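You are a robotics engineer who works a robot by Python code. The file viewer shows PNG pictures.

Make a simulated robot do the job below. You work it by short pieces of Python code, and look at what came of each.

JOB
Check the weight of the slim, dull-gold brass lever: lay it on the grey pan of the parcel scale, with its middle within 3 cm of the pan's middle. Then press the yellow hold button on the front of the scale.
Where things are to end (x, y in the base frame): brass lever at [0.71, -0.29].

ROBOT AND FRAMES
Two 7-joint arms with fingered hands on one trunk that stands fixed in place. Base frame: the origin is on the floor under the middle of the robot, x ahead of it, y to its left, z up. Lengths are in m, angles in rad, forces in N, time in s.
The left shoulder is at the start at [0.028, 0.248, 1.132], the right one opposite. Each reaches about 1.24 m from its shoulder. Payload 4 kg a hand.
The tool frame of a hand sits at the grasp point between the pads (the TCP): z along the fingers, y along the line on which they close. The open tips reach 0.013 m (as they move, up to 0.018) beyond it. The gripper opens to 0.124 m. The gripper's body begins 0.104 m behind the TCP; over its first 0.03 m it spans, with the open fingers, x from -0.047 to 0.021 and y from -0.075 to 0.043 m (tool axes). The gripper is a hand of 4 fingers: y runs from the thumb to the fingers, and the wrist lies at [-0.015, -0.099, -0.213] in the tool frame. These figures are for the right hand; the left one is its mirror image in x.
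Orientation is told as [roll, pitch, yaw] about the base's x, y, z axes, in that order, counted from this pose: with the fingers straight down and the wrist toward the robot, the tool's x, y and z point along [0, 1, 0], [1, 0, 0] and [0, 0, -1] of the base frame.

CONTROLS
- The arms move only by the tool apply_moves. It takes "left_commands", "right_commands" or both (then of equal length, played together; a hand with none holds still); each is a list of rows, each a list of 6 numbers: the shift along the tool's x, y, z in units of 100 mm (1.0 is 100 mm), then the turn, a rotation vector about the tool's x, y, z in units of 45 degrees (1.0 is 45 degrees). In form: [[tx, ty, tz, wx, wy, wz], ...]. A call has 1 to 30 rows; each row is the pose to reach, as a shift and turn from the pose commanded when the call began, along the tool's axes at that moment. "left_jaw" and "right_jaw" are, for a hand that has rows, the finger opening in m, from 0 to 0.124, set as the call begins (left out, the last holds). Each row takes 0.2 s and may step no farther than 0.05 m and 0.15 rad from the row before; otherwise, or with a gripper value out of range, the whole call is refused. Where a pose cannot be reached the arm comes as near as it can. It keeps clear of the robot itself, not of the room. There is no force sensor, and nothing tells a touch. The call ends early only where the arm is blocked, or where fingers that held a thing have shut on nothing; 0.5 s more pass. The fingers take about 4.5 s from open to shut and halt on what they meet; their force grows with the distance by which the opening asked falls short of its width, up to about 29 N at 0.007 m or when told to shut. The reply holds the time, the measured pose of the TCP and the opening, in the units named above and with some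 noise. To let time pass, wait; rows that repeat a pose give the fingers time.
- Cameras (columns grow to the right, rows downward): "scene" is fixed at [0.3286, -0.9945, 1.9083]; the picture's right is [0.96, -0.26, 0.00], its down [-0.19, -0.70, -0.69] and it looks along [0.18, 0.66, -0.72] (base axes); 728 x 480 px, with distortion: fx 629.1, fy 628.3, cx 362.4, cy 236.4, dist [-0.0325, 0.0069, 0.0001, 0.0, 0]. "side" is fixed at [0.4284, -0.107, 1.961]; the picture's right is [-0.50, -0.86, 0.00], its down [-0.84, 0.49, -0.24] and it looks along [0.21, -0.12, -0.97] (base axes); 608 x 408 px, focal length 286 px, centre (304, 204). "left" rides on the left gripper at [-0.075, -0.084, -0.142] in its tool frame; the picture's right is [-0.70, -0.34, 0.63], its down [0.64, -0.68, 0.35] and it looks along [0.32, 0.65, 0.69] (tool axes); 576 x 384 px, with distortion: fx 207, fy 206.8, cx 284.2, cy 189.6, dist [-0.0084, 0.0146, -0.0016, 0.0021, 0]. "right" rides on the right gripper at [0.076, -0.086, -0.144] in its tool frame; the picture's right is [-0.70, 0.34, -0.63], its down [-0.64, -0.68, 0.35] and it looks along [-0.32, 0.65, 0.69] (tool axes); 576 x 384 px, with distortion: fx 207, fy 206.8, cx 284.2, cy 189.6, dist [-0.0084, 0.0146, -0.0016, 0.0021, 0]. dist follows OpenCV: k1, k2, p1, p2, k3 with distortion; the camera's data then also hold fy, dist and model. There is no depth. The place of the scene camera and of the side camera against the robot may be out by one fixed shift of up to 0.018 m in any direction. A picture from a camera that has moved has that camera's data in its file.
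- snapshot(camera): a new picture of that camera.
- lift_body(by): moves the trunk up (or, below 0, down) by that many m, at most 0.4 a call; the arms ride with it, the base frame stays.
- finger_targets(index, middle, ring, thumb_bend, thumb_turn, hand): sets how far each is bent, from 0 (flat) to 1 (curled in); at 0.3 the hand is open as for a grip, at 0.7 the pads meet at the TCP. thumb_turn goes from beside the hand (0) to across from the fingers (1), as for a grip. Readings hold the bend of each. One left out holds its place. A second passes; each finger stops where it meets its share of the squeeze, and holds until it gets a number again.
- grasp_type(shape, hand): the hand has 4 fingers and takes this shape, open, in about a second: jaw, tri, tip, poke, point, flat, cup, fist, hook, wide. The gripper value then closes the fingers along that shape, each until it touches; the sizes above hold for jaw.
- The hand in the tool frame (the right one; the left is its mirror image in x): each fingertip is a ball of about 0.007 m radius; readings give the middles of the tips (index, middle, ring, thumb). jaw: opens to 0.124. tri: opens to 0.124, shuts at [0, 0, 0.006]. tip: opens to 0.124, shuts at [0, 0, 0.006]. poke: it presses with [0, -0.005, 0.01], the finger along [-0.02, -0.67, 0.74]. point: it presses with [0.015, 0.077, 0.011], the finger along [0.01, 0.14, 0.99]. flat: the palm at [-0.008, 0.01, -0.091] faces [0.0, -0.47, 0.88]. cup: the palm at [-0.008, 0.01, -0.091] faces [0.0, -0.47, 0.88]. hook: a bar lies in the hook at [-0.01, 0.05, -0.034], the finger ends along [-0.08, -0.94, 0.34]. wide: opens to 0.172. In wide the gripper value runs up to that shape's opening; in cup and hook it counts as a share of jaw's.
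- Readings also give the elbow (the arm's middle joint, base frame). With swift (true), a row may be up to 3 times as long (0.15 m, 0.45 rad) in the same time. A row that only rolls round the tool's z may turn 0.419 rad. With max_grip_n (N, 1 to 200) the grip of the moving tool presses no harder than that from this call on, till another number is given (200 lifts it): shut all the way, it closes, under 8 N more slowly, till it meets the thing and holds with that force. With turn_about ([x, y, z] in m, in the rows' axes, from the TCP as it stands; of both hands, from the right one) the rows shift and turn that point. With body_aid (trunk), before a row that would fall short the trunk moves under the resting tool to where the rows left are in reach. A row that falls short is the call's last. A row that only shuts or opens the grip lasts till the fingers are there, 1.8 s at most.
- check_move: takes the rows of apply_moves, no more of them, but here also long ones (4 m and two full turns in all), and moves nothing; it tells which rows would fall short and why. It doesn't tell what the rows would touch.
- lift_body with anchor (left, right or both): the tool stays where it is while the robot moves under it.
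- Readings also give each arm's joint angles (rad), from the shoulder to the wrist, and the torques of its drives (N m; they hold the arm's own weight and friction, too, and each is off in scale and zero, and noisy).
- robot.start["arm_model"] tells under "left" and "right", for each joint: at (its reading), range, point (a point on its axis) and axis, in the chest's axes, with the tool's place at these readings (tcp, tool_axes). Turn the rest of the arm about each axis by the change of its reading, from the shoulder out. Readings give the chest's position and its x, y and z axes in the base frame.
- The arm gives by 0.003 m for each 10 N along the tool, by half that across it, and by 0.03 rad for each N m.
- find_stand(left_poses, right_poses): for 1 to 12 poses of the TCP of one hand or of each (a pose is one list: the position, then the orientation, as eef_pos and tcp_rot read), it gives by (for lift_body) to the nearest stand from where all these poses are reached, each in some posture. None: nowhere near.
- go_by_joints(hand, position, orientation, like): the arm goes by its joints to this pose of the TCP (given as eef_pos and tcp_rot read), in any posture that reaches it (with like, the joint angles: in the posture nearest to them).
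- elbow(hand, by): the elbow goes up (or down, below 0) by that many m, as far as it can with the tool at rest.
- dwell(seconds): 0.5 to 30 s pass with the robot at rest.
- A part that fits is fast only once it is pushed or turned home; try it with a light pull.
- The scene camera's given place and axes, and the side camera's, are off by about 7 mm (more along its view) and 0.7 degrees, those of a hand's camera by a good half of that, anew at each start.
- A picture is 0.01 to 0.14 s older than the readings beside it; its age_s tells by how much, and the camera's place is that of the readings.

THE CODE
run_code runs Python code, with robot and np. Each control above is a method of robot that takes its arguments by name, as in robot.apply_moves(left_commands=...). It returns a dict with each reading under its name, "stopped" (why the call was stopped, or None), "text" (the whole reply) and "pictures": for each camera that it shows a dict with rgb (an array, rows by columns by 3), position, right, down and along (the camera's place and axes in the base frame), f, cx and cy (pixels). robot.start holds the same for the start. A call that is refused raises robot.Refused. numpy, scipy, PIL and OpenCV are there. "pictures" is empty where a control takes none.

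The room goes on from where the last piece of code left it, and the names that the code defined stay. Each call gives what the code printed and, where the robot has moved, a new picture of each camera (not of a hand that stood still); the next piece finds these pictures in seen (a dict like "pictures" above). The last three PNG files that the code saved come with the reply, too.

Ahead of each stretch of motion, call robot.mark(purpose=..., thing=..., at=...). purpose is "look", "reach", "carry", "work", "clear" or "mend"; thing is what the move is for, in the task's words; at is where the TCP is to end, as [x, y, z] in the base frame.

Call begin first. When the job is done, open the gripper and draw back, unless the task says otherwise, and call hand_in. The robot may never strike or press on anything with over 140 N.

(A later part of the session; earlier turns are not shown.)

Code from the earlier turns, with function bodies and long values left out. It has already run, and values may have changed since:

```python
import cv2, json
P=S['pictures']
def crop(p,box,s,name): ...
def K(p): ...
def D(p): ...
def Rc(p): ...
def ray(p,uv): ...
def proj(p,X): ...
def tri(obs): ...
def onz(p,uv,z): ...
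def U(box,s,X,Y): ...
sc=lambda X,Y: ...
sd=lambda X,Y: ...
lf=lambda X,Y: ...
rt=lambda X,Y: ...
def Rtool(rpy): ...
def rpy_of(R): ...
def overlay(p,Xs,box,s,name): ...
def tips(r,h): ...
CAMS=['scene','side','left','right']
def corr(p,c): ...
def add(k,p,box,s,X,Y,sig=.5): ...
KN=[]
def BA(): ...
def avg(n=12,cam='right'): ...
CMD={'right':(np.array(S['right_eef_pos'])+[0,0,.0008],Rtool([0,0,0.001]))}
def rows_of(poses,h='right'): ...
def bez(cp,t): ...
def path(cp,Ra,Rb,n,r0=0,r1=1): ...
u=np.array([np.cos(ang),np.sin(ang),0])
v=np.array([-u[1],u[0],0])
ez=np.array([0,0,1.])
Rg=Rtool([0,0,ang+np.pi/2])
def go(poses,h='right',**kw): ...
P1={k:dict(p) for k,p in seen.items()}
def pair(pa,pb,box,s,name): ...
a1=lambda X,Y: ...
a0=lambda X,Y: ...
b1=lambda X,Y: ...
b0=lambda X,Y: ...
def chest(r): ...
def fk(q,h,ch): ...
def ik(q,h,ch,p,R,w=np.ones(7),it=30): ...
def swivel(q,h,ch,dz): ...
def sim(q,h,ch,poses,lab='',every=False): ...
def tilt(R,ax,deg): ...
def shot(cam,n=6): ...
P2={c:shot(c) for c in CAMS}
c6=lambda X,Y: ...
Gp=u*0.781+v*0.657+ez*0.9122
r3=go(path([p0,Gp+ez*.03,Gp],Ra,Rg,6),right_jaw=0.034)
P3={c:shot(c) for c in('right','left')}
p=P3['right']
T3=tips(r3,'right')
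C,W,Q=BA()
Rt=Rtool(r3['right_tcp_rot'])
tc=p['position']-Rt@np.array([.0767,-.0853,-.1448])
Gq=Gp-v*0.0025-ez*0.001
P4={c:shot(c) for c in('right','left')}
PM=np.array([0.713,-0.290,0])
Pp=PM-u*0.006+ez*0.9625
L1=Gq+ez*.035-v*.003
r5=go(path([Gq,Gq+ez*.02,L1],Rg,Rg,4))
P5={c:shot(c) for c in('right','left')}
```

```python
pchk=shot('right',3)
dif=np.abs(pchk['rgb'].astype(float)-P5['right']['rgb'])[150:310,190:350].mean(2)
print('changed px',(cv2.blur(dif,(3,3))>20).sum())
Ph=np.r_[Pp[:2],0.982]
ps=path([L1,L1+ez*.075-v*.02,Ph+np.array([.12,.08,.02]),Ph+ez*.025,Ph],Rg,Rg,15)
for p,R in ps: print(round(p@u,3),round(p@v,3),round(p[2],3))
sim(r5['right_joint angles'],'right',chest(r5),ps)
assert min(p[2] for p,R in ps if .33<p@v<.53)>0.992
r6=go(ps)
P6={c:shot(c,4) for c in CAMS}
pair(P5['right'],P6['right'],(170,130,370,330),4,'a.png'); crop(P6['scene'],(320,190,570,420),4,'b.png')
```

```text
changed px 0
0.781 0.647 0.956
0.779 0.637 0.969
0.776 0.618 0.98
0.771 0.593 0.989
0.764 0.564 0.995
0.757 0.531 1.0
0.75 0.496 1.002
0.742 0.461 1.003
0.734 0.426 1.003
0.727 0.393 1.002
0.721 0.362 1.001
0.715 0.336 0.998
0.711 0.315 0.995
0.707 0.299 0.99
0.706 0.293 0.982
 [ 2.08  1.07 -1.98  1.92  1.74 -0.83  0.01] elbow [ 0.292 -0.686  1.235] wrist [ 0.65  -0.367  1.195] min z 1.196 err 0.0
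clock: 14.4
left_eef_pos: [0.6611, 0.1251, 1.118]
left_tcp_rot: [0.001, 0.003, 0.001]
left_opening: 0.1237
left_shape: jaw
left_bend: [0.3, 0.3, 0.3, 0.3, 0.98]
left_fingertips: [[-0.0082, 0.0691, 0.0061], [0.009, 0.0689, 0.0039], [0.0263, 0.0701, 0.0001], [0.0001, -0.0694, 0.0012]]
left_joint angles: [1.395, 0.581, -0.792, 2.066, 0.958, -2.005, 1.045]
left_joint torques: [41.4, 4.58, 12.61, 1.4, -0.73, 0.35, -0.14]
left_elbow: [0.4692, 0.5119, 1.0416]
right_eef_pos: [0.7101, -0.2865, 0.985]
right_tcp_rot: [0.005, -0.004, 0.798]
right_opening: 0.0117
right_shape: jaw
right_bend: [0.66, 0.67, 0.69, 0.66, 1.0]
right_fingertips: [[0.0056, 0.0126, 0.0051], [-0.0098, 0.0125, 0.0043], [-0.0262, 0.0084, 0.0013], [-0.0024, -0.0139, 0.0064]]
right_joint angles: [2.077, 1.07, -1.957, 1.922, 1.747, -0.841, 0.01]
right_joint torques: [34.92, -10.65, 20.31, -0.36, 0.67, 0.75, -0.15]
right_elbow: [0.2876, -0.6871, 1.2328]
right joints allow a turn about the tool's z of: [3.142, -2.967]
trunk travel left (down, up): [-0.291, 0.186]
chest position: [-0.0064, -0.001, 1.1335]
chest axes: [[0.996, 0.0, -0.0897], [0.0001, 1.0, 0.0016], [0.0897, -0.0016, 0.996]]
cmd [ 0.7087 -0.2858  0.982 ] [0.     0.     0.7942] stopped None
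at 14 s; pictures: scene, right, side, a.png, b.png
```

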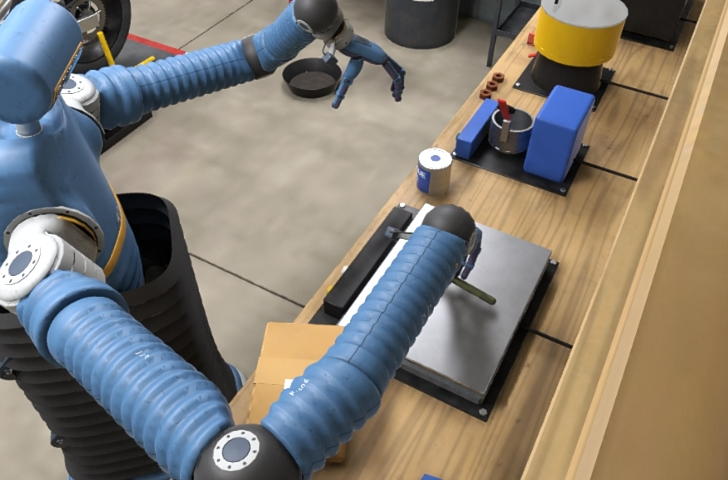

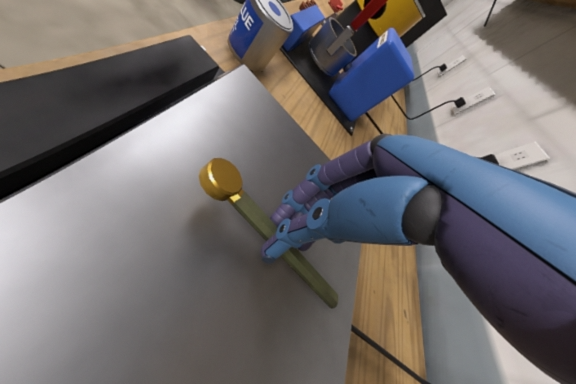

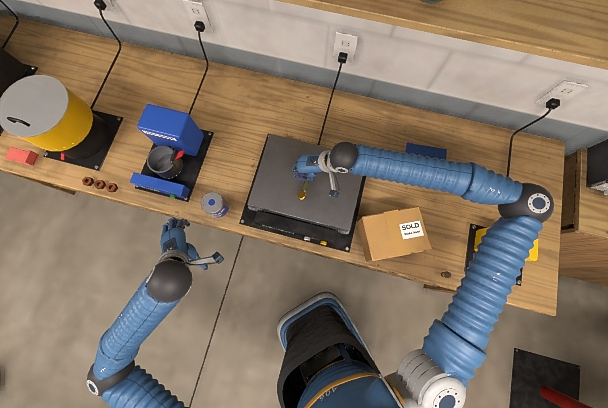

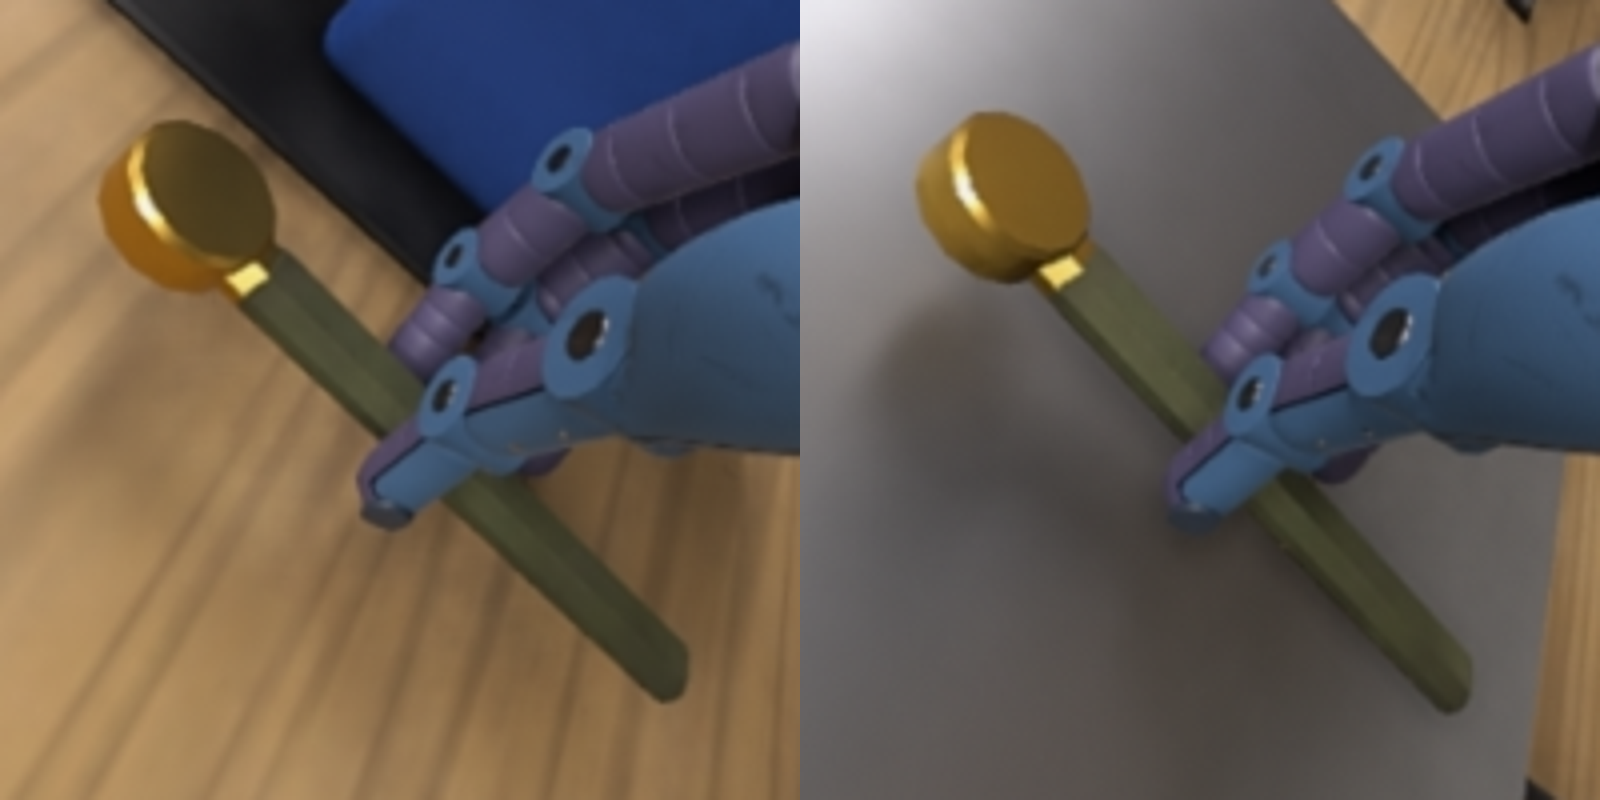

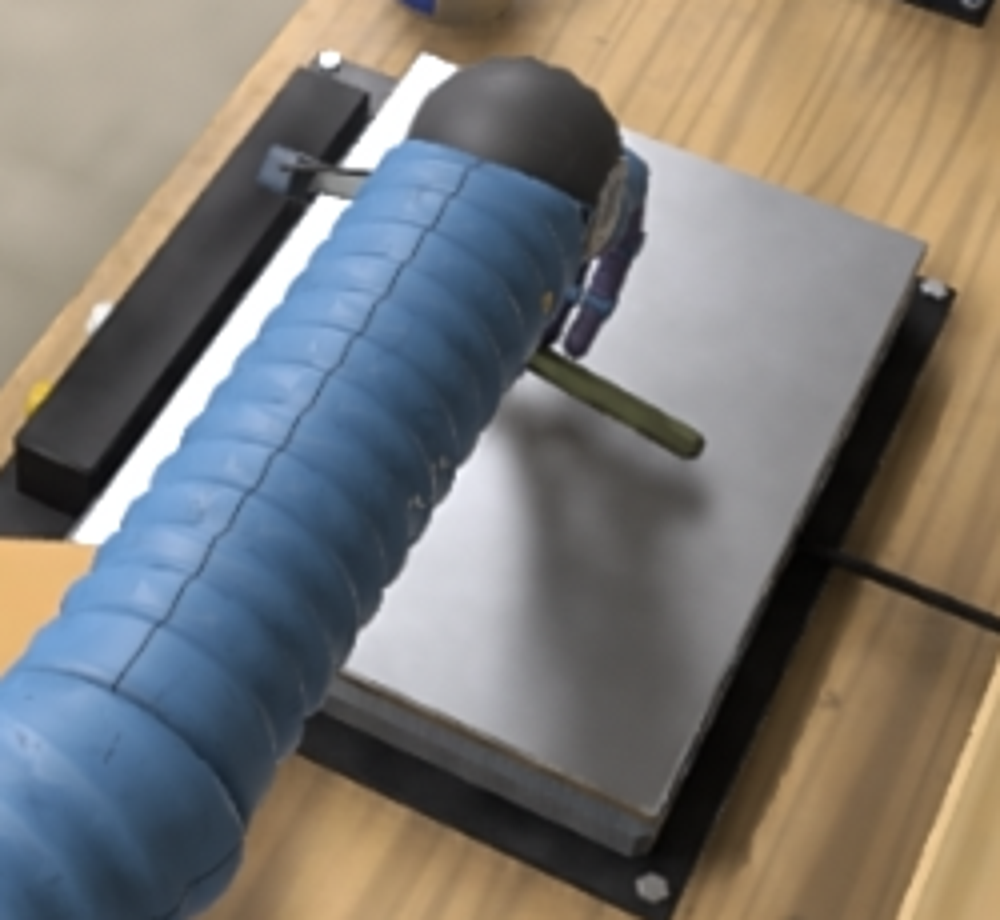

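```python
crop(P6['right'],(160,0,380,150),6,'a.png'); crop(P6['side'],(230,120,450,280),6,'b.png')
q6=corr(P6['right'],C['right']); SC=corr(P6['scene'],C['scene']); SD=corr(P6['side'],C['side'])
tipX,e=tri([(q6,U((170,130),4,1447-800,685)),(SC,U((320,190),4,692,444))]); print('tip',tipX,e)
o,d=ray(q6,U((170,130),4,1003-800,197))
ts=np.linspace(.12,.22,500); Xs=o+ts[:,None]*d
kn,e=tri([(q6,U((170,130),4,1003-800,197)),(SD,(301.5,195))]); print('knob',kn,e,np.linalg.norm(kn-tipX))
print('pan_FL',proj(q6,W['pan_FL']),'mixcorner',proj(q6,W['mixcorner_back']))
print(tips(r6,'right'))
bb=lambda X,Y:U((304,80),4,X,Y)
for bot,top in[((683,682),(740,682)),((688,600),(750,587))]:
    Xb=onz(SD,bb(*bot),.904); zs=np.linspace(.9,1.3,81); z=zs[np.argmin([np.linalg.norm((onz(SD,bb(*top),z)-Xb)[:2]) for z in zs])]; print('yellow machine',Xb,z)
```

```text
tip [ 0.769  -0.3606  0.9675] [0.0003 0.0003]
knob [ 0.6664 -0.2368  0.9829] [0. 0.] 0.16149113908920285
pan_FL [[243.1285  64.8379]] mixcorner [[350.9975 135.7783]]
[[ 0.7149 -0.2735  0.98  ]
 [ 0.7258 -0.2844  0.9807]
 [ 0.7347 -0.2988  0.9836]
 [ 0.7021 -0.2981  0.9785]]
yellow machine [ 0.1881 -0.6865  0.904 ] 0.985
yellow machine [ 0.2453 -0.7376  0.904 ] 0.995
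at 14 s; pictures: a.png, b.png
```

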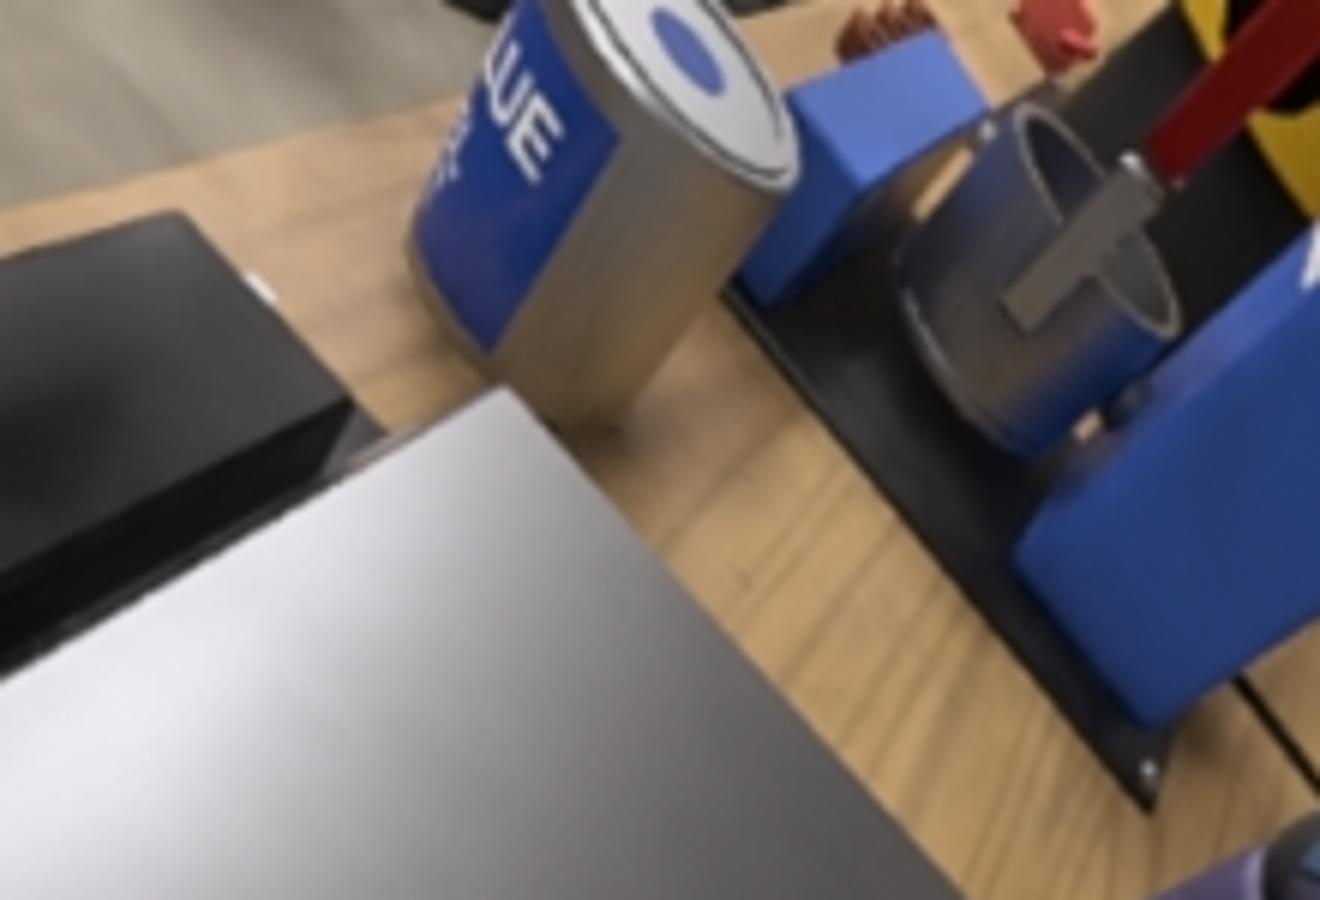

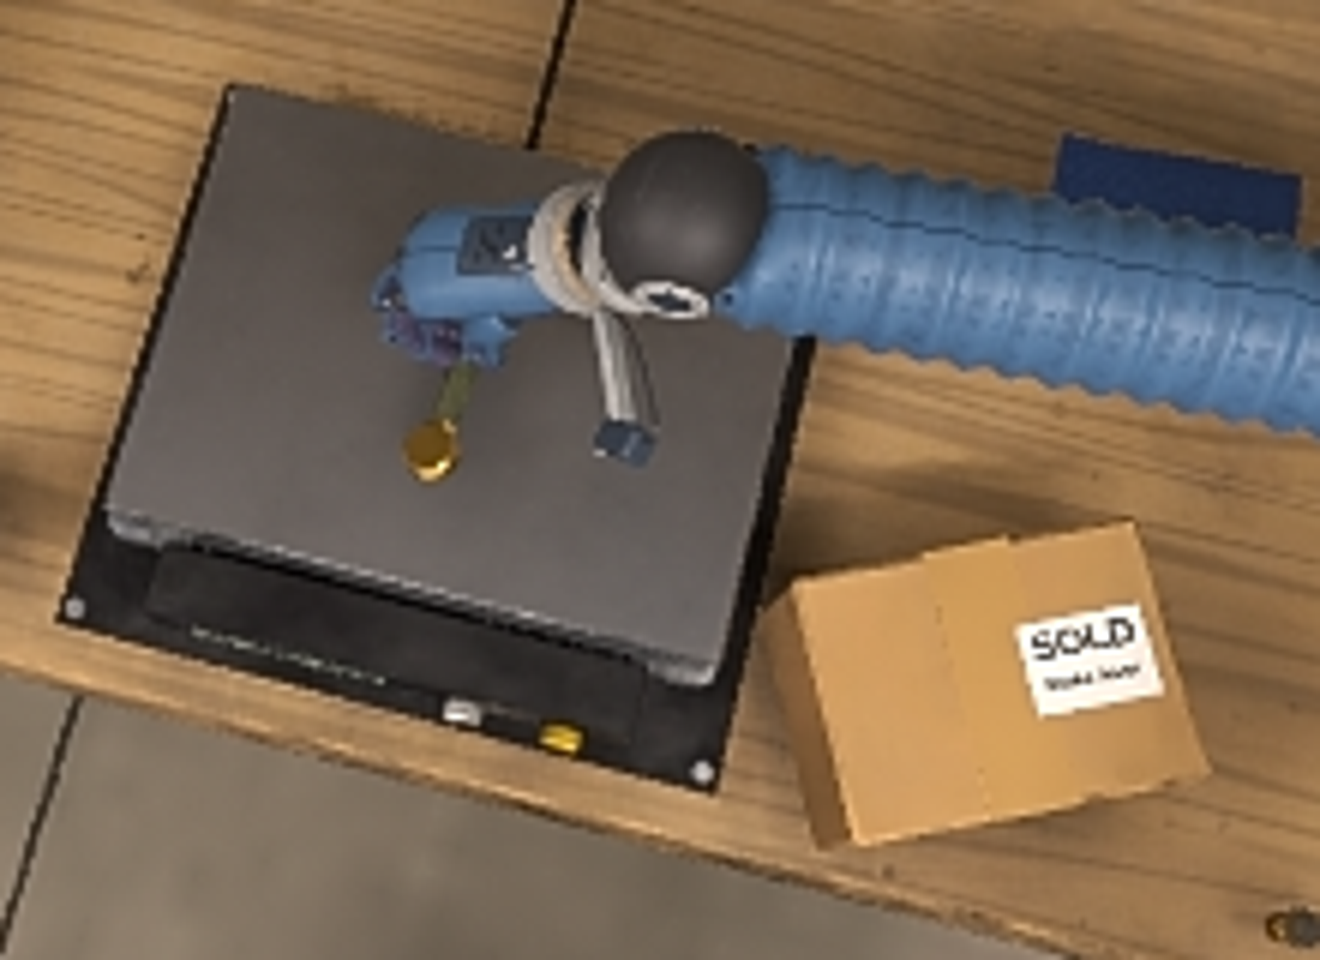

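```python
p=P6['right']
add('pan_FL',p,(160,0),6,504,385,.6); add('mixcorner_back',p,(160,0),6,1151,812,.7); add('mixbolt_back',p,(160,0),6,1147,771,.6); add('knot',p,(160,0),6,744,578,.7); add('can',p,(160,0),6,687,51,.7)
add('pan_FL',P6['side'],(230,120),6,108,507,.7)
C,W,Q=BA()
Rp=tilt(Rg,-v,4); Pp=Ph-ez*(0.0205+(0.9482-W['pan_FL'][2])); print(Pp)
assert abs(W['pan_FL'][2]-.948)<.004
r7=go(path([Ph,Pp],Rg,Rp,4))
P7={c:shot(c,3) for c in('right','scene','left')}
pair(P6['right'],P7['right'],(170,130,370,330),4,'a.png'); pair(P6['scene'],P7['scene'],(430,240,520,330),8,'b.png')
```

```text
cost 25.364817791798796 n 149
scene [ 0.0034  0.0032  0.0093 -0.0034 -0.0085 -0.0029]
side [-0.0017 -0.0019  0.0075  0.003  -0.0024 -0.0028]
left [ 0.0014  0.0022 -0.0115  0.0028 -0.0004 -0.0004]
right [-0.0056  0.0027  0.0071  0.009   0.0033  0.0033]
can              [0.8055 0.0485 0.9832] [0.0013 0.0008 0.0016] [0.2, 0.3, 0.3, 0.4]
green            [0.9206 0.172  0.9298] [0.0063 0.0033 0.0065] [0.3, 0.1, 0.2]
knob             [ 0.9695 -0.0317  0.908 ] [0.0014 0.0008 0.0021] [0.3, 0.2, 0.1, 0.3, 0.4, 0.1, 0.3]
knot             [ 0.8738 -0.0221  0.8979] [0.0011 0.0007 0.0015] [0.4, 0.3, 0.2, 0.4, 0.4, 0.2]
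mixbolt_back     [ 1.0934 -0.0564  0.9073] [0.002 0.001 0.002] [0.3, 0.1, 0.1, 0.3, 0.7, 0.4]
mixbolt_front    [0.896  0.1386 0.9076] [0.0013 0.001  0.0017] [0.5, 0.2, 0.1, 0.2, 0.2]
mixcorner_back   [ 1.0941 -0.0728  0.9018] [0.002  0.0008 0.002 ] [0.2, 0.1, 0.4, 0.6, 0.1, 0.4, 0.3]
mixcorner_front  [0.8822 0.1374 0.9015] [0.0012 0.0011 0.0017] [0.5, 0.3, 0.7, 0.6]
neck             [ 0.9783 -0.047   0.9085] [0.0017 0.0009 0.0031] [0.1, 0.2, 0.2, 0.2]
pan_BL           [ 0.953  -0.2527  0.942 ] [0.0024 0.0021 0.0033] [0.1, 0.2]
pan_BR           [ 0.6829 -0.5269  0.9501] [0.0029 0.0032 0.0057] [0.1, 0.8]
pan_FL           [ 0.7465 -0.0547  0.949 ] [0.001  0.0008 0.0013] [0.1, 0.2, 0.2, 0.3, 0.6]
pan_FR           [ 0.4786 -0.3217  0.9511] [0.0021 0.0035 0.0053] [0.0, 0.3]
plate_BR         [ 0.6818 -0.5549  0.9025] [0.0028 0.0029 0.0051] [0.0, 0.2]
plate_FL         [0.7098 0.0093 0.9046] [0.0025 0.0008 0.006 ] [0.1, 0.0, 0.0]
red              [0.9389 0.0315 1.127 ] [0.0037 0.0021 0.0025] [0.4, 0.9, 0.4, 0.1]
scalebolt        [ 0.7104 -0.0062  0.9089] [0.0012 0.0008 0.0021] [0.1, 0.1, 0.1, 0.2]
scalebolt_BR     [ 0.6806 -0.54    0.9124] [0.003  0.0032 0.0059] [0.0, 0.0]
scalebolt_FR     [ 0.4295 -0.2866  0.9104] [0.0021 0.0027 0.0042] [0.0, 0.1]
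tip              [ 1.0852 -0.1459  0.9052] [0.0024 0.0011 0.0023] [0.4, 0.3, 0.4, 0.5, 0.9, 1.3, 0.1]
yellow           [ 0.4881 -0.2211  0.9298] [0.0026 0.003  0.0058] [0.1, 0.0]
known [[-0.3, -0.9], [0.2, -0.3], [0.2, -0.2], [0.7, -0.3], [-0.0, -1.0], [0.1, -0.1], [-0.1, 0.8], [1.0, 0.1], [1.3, 1.1], [-0.3, 1.0], [-0.4, 0.2], [1.2, 0.1], [-0.2, 1.1], [-0.2, -0.3], [0.4, 0.4], [0.5, -0.0], [0.1, -0.3], [-1.1, -0.3], [0.2, -0.2], [0.4, 0.1], [-0.1, 0.4], [0.4, 0.2], [-0.7, -0.1]]
[ 0.7087 -0.2858  0.9623]
clock: 15.8
left_eef_pos: [0.6608, 0.1252, 1.118]
left_tcp_rot: [0.001, 0.003, 0.001]
left_opening: 0.1237
left_shape: jaw
left_bend: [0.3, 0.3, 0.3, 0.3, 0.98]
left_fingertips: [[-0.0082, 0.0691, 0.0061], [0.009, 0.0689, 0.0039], [0.0263, 0.0701, 0.0001], [0.0001, -0.0694, 0.0012]]
left_joint angles: [1.395, 0.581, -0.794, 2.065, 0.956, -2.004, 1.045]
left_joint torques: [42.29, 0.03, 12.66, 2.64, -0.97, 0.74, -0.42]
left_elbow: [0.4692, 0.5119, 1.0416]
right_eef_pos: [0.7098, -0.2851, 0.9682]
right_tcp_rot: [-0.07, -0.007, 0.799]
right_opening: 0.0123
right_shape: jaw
right_bend: [0.66, 0.67, 0.69, 0.65, 1.0]
right_fingertips: [[0.0044, 0.0119, 0.0046], [-0.0098, 0.0125, 0.0043], [-0.0261, 0.008, 0.0002], [-0.0024, -0.0139, 0.0064]]
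right_joint angles: [2.091, 1.065, -2.0, 1.96, 1.628, -0.805, 0.07]
right_joint torques: [28.06, -11.13, 14.54, -0.06, 0.48, 0.23, -0.29]
right_elbow: [0.2911, -0.6868, 1.2381]
right joints allow a turn about the tool's z of: [2.793, -3.142]
trunk travel left (down, up): [-0.291, 0.186]
chest position: [-0.0074, -0.0017, 1.134]
chest axes: [[0.9961, 0.0, -0.0886], [0.0001, 1.0, 0.0013], [0.0886, -0.0013, 0.9961]]
cmd [ 0.7087 -0.2858  0.9623] [-0.0698  0.      0.7942] stopped None
at 16 s; pictures: scene, right, side, a.png, b.png
```

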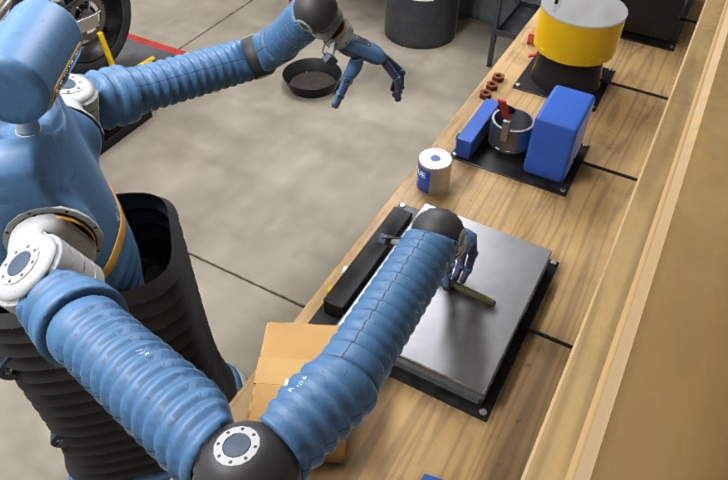

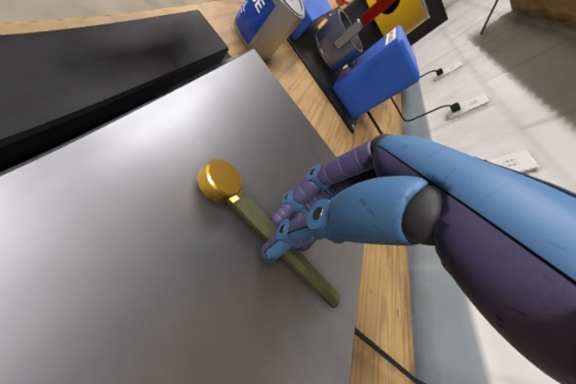

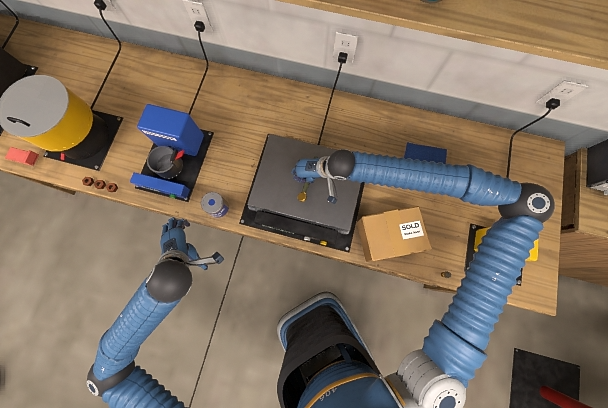

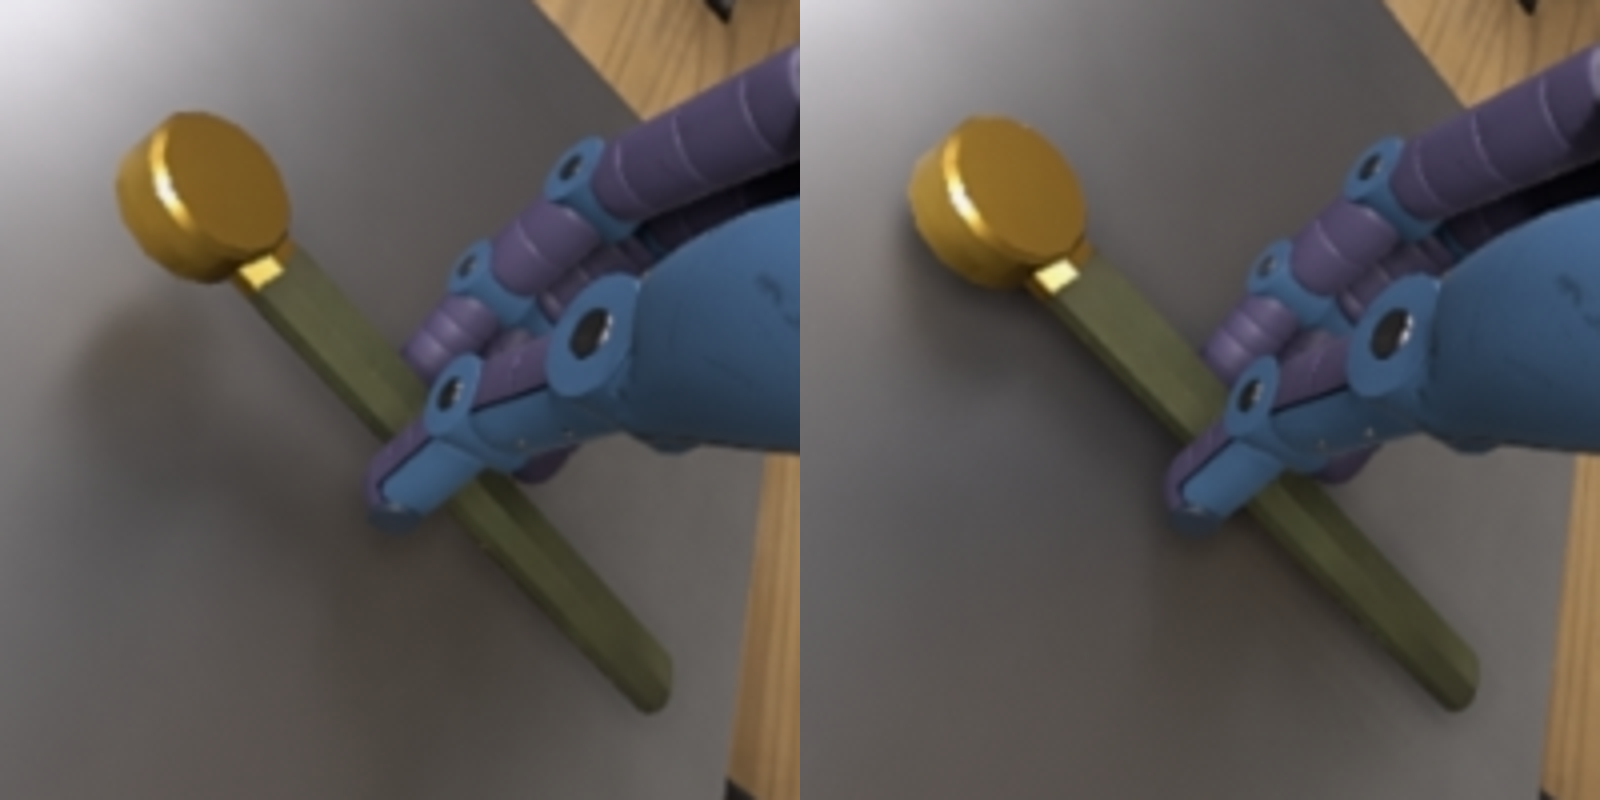

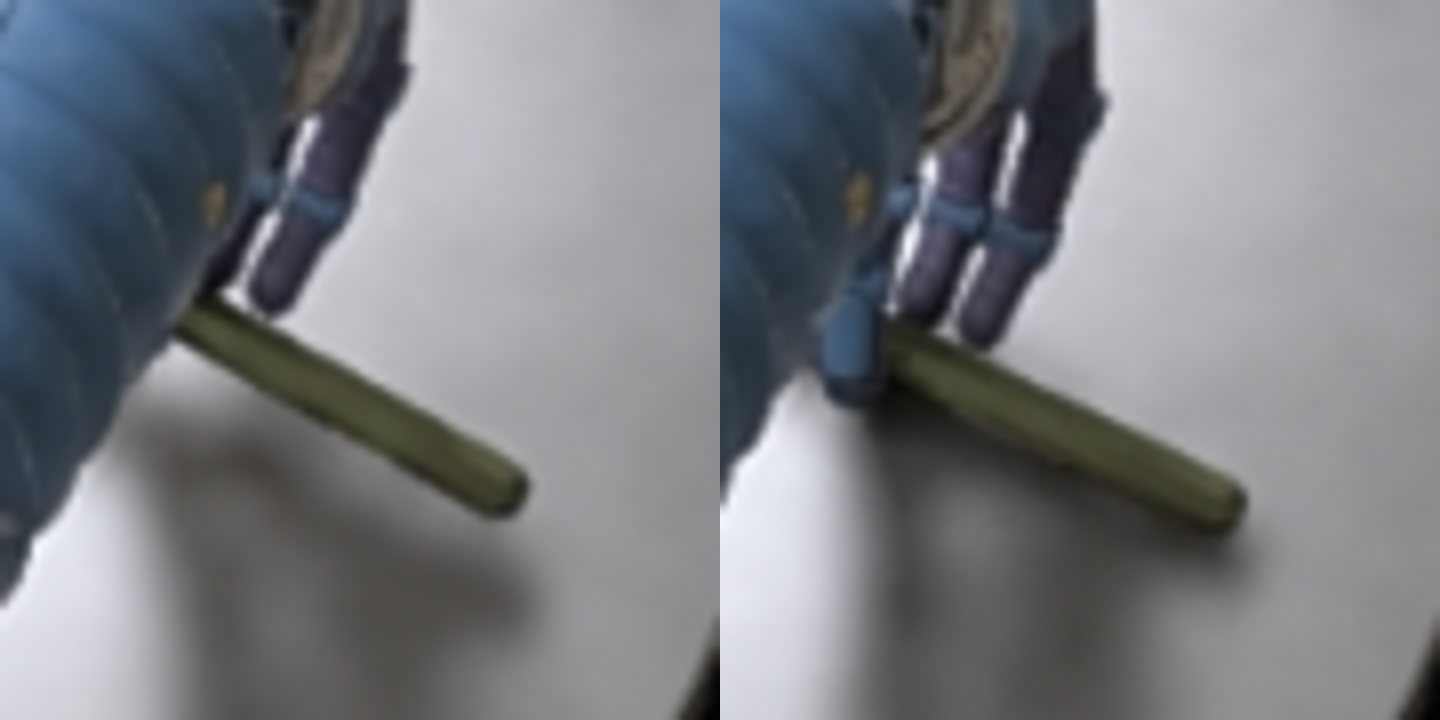

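```python
robot.mark(purpose='clear',thing='brass lever',at=[float(x) for x in Pp])
r8=go([(Pp,Rp)],right_jaw=0.04)
P8={c:shot(c,5) for c in CAMS}
pair(P7['right'],P8['right'],(170,130,370,330),4,'a.png')
crop(P8['scene'],(310,250,380,330),12,'b.png'); crop(P8['side'],(290,215,360,260),16,'c.png')
```

```text
clock: 17.5
left_eef_pos: [0.661, 0.1253, 1.1182]
left_tcp_rot: [0.001, 0.003, 0.001]
left_opening: 0.1237
left_shape: jaw
left_bend: [0.3, 0.3, 0.3, 0.3, 0.98]
left_fingertips: [[-0.0082, 0.0691, 0.0061], [0.009, 0.0689, 0.0039], [0.0263, 0.0701, 0.0001], [0.0001, -0.0694, 0.0012]]
left_joint angles: [1.396, 0.581, -0.792, 2.065, 0.958, -2.005, 1.045]
left_joint torques: [40.88, 2.65, 13.15, 2.54, -0.71, 0.65, -0.21]
left_elbow: [0.4692, 0.5119, 1.0416]
right_eef_pos: [0.7094, -0.2852, 0.9652]
right_tcp_rot: [-0.066, -0.005, 0.798]
right_opening: 0.045
right_shape: jaw
right_bend: [0.57, 0.57, 0.57, 0.54, 1.0]
right_fingertips: [[0.0078, 0.0269, 0.0047], [-0.0102, 0.0266, 0.0052], [-0.0257, 0.0278, -0.0001], [0.0011, -0.0342, 0.0066]]
right_joint angles: [2.087, 1.065, -2.002, 1.958, 1.634, -0.805, 0.068]
right_joint torques: [31.67, -9.84, 18.09, 0.68, 0.52, 0.28, -0.27]
right_elbow: [0.2916, -0.6874, 1.2394]
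right joints allow a turn about the tool's z of: [2.793, -3.142]
trunk travel left (down, up): [-0.291, 0.186]
chest position: [-0.0066, -0.0006, 1.1336]
chest axes: [[0.996, 0.0001, -0.0894], [0.0, 1.0, 0.0013], [0.0894, -0.0013, 0.996]]
cmd [ 0.7087 -0.2858  0.9623] [-0.0698  0.      0.7942] stopped None
at 17 s; pictures: scene, right, side, a.png, b.png, c.png
```

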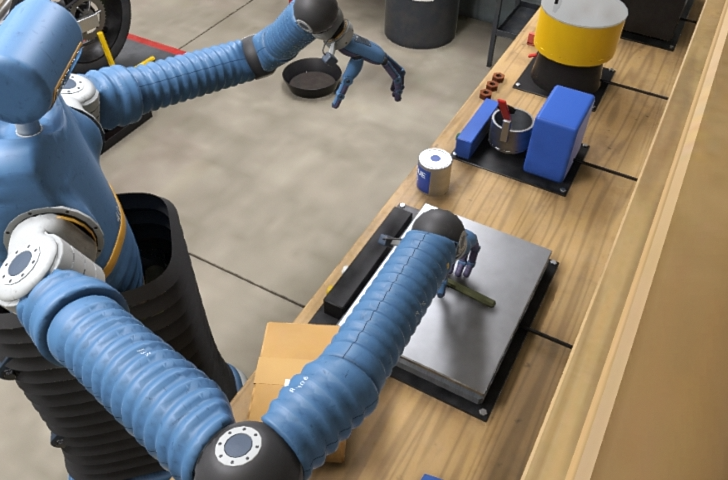

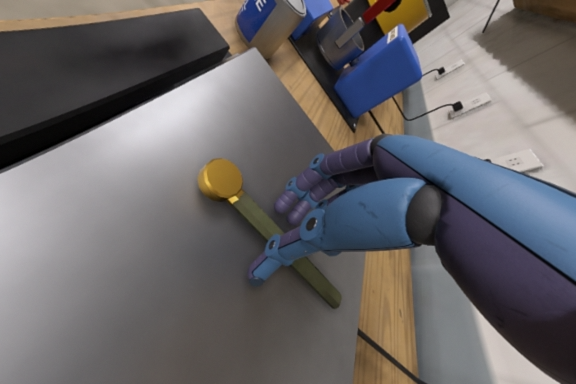

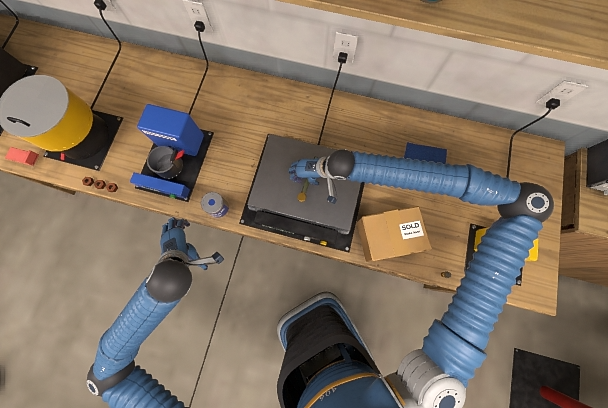

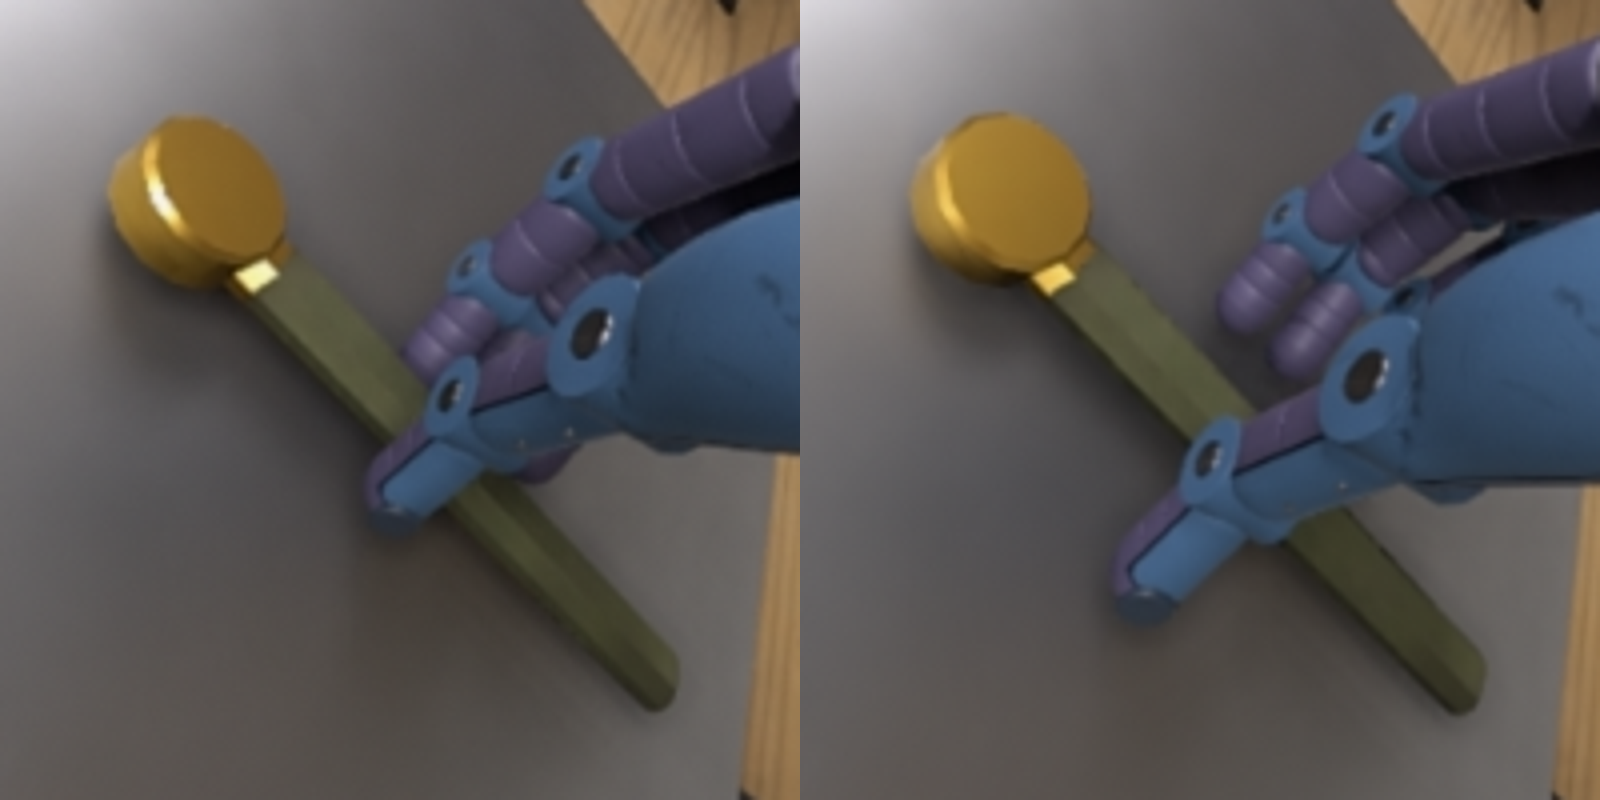

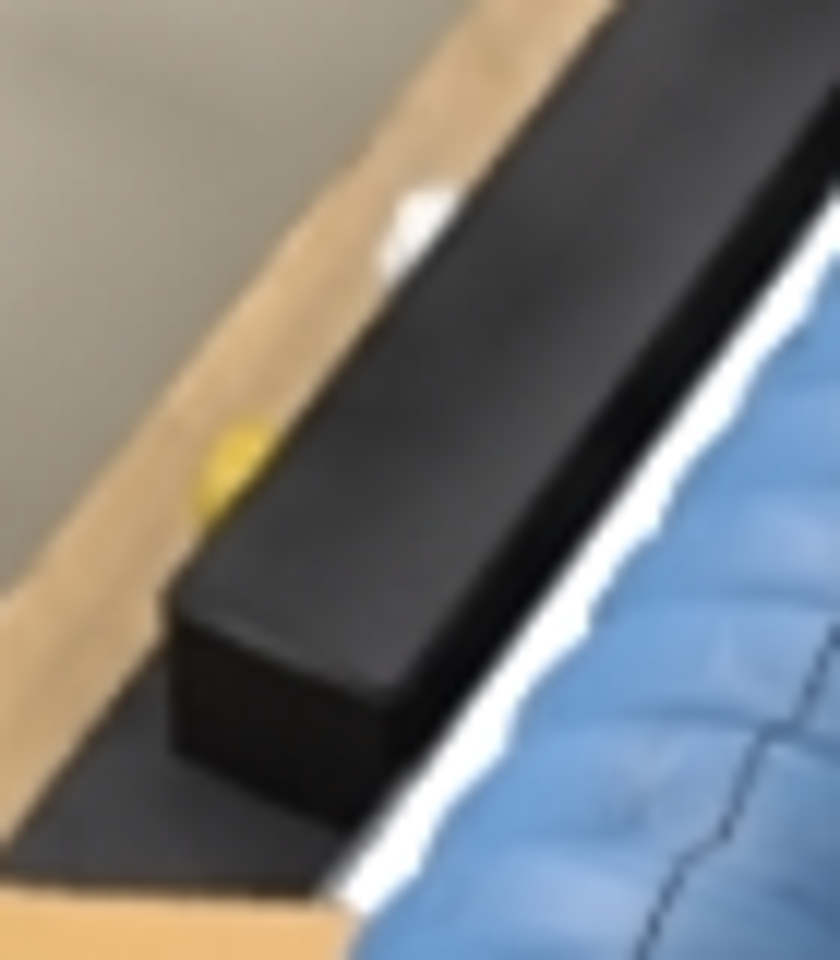

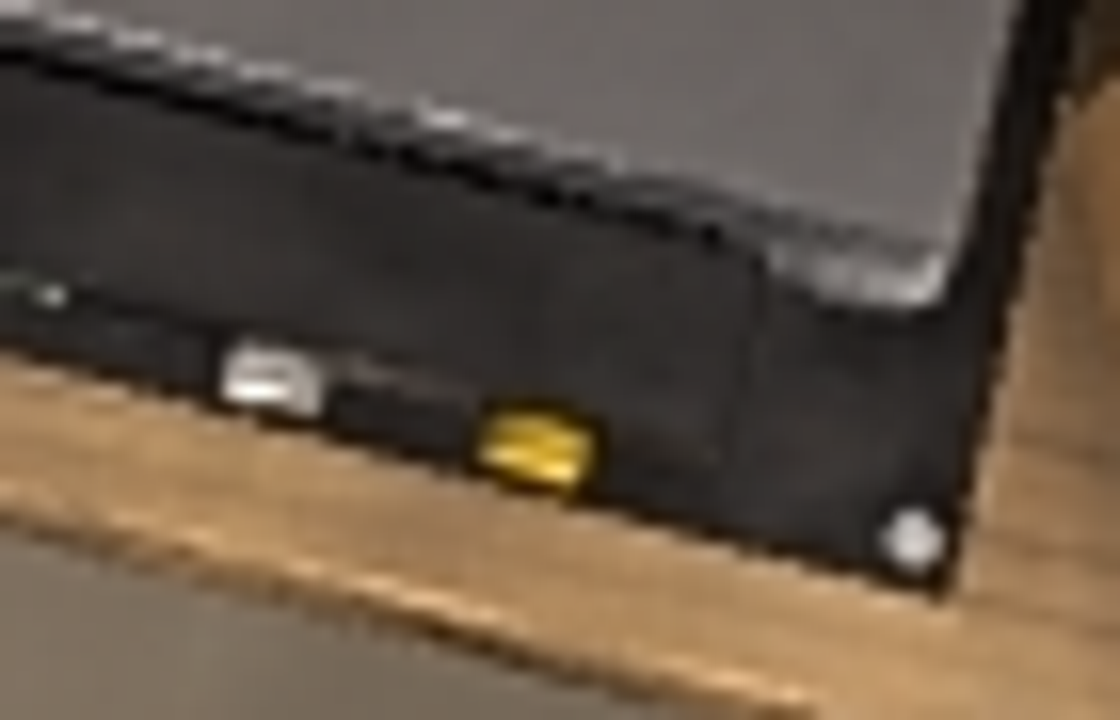

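```python
SC=corr(P8['scene'],C['scene']); SD=corr(P8['side'],C['side'])
d=W['scalebolt']-W['scalebolt_FR']; print('scale v heading',np.degrees(np.arctan2(d[1],d[0])))
a_=np.arctan2(d[1],d[0]); vs=np.array([np.cos(a_),np.sin(a_),0]); us=np.array([vs[1],-vs[0],0])
uvz=lambda X:np.array([X@us,X@vs,X[2]])
Xb=onz(SC,U((310,250),12,172,750),.903); zs=np.linspace(.9,1.,101); z=zs[np.argmin([np.linalg.norm((onz(SC,U((310,250),12,163,605),z)-Xb)[:2]) for z in zs])]; print('panel corner',uvz(Xb),'top',z)
for a in[(478,462),(578,492),(492,405),(595,432),(535,448),(945,600),(600,650)]: print(a,uvz(onz(SD,U((290,215),16,*a),.923 if a[1]<500 else .9)))
B=onz(SD,U((290,215),16,528,477),.923); print('B',B,uvz(B))
boxnow=np.array([onz(SD,U((230,120),6,*a),1.008) for a in[(855,845),(795,581),(1132,521),(1210,770)]]); print(boxnow,boxnow.mean(0))
CMD['right']=(Pp+np.array([.001,0.0003,.003]),Rp)
Pp2=CMD['right'][0]
for yaw,tl in[(115,25),(125,25),(135,25),(135,30)]:
    Rb=tilt(Rtool([0,0,np.radians(yaw)]),-vs,tl)
    So=B-us*.05+ez*.035
    ps=path([Pp2,Pp2+ez*.12,(Pp2+So)/2+ez*.06,So+ez*.11-us*.03,So],Rp,Rb,18,.12,.98)
    q=sim(r8['right_joint angles'],'right',chest(r8),ps,f'{yaw} {tl}')
    print('  cam',uvz(So+Rb@np.array([.076,-.086,-.144])),'finger dir',uvz(Rb@np.array([-.02,-.67,.74])))
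    print('  ',robot.check_move(right_commands=rows_of(ps+[(B-us*.025,Rb),(B,Rb)]))['text'])
```

```text
scale v heading 44.95266350018447
panel corner [0.5087 0.1532 0.903 ] top 0.9410000000000001
(478, 462) [0.4966 0.2015 0.923 ]
(578, 492) [0.4958 0.1782 0.923 ]
(492, 405) [0.5098 0.2015 0.923 ]
(595, 432) [0.5098 0.1777 0.923 ]
(535, 448) [0.5029 0.1899 0.923 ]
(945, 600) [0.4958 0.0903 0.9   ]
(600, 650) [0.4649 0.1637 0.9   ]
B [ 0.4849 -0.217   0.923 ] [0.4962 0.1898 0.923 ]
[[ 0.3548 -0.3201  1.008 ]
 [ 0.4934 -0.3716  1.008 ]
 [ 0.426  -0.5555  1.008 ]
 [ 0.2903 -0.5103  1.008 ]] [ 0.3911 -0.4394  1.008 ]
115 25 [ 2.14  0.96 -1.94  2.44  1.8  -1.12 -0.66] elbow [ 0.321 -0.656  1.271] wrist [ 0.435 -0.195  1.193] min z 1.237 err 0.0
  cam [0.4351 0.089  1.1117] finger dir [ 0.8897 -0.2098 -0.4016]
   every row is in reach
right fingertips at the last pose, as now bent (base frame): [[0.468, -0.199, 0.907], [0.484, -0.191, 0.91], [0.496, -0.182, 0.916], [0.497, -0.248, 0.93]]
125 25 [ 2.12  0.93 -1.92  2.4   1.89 -1.19 -0.83] elbow [ 0.335 -0.645  1.27 ] wrist [ 0.448 -0.184  1.194] min z 1.237 err 0.0
  cam [0.4502 0.1001 1.1188] finger dir [ 0.914  -0.0961 -0.3903]
   every row is in reach
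right fingertips at the last pose, as now bent (base frame): [[0.465, -0.203, 0.907], [0.479, -0.192, 0.909], [0.49, -0.181, 0.914], [0.502, -0.245, 0.931]]
135 25 [ 2.09  0.9  -1.9   2.37  1.95 -1.27 -0.98] elbow [ 0.351 -0.633  1.27 ] wrist [ 0.46  -0.171  1.193] min z 1.237 err 0.0
  cam [0.4633 0.1139 1.1249] finger dir [ 0.9199  0.0206 -0.3875]
   every row is in reach
right fingertips at the last pose, as now bent (base frame): [[0.462, -0.207, 0.908], [0.475, -0.194, 0.908], [0.484, -0.181, 0.912], [0.507, -0.242, 0.932]]
135 30 [ 2.12  0.86 -1.93  2.4   1.88 -1.29 -0.92] elbow [ 0.359 -0.621  1.285] wrist [ 0.445 -0.156  1.192] min z 1.237 err 0.0
  cam [0.4487 0.1139 1.1257] finger dir [ 0.9502  0.0206 -0.3059]
   every row is in reach
right fingertips at the last pose, as now bent (base frame): [[0.463, -0.208, 0.906], [0.476, -0.195, 0.906], [0.485, -0.181, 0.91], [0.506, -0.241, 0.934]]
at 17 s; pictures: scene, side
```

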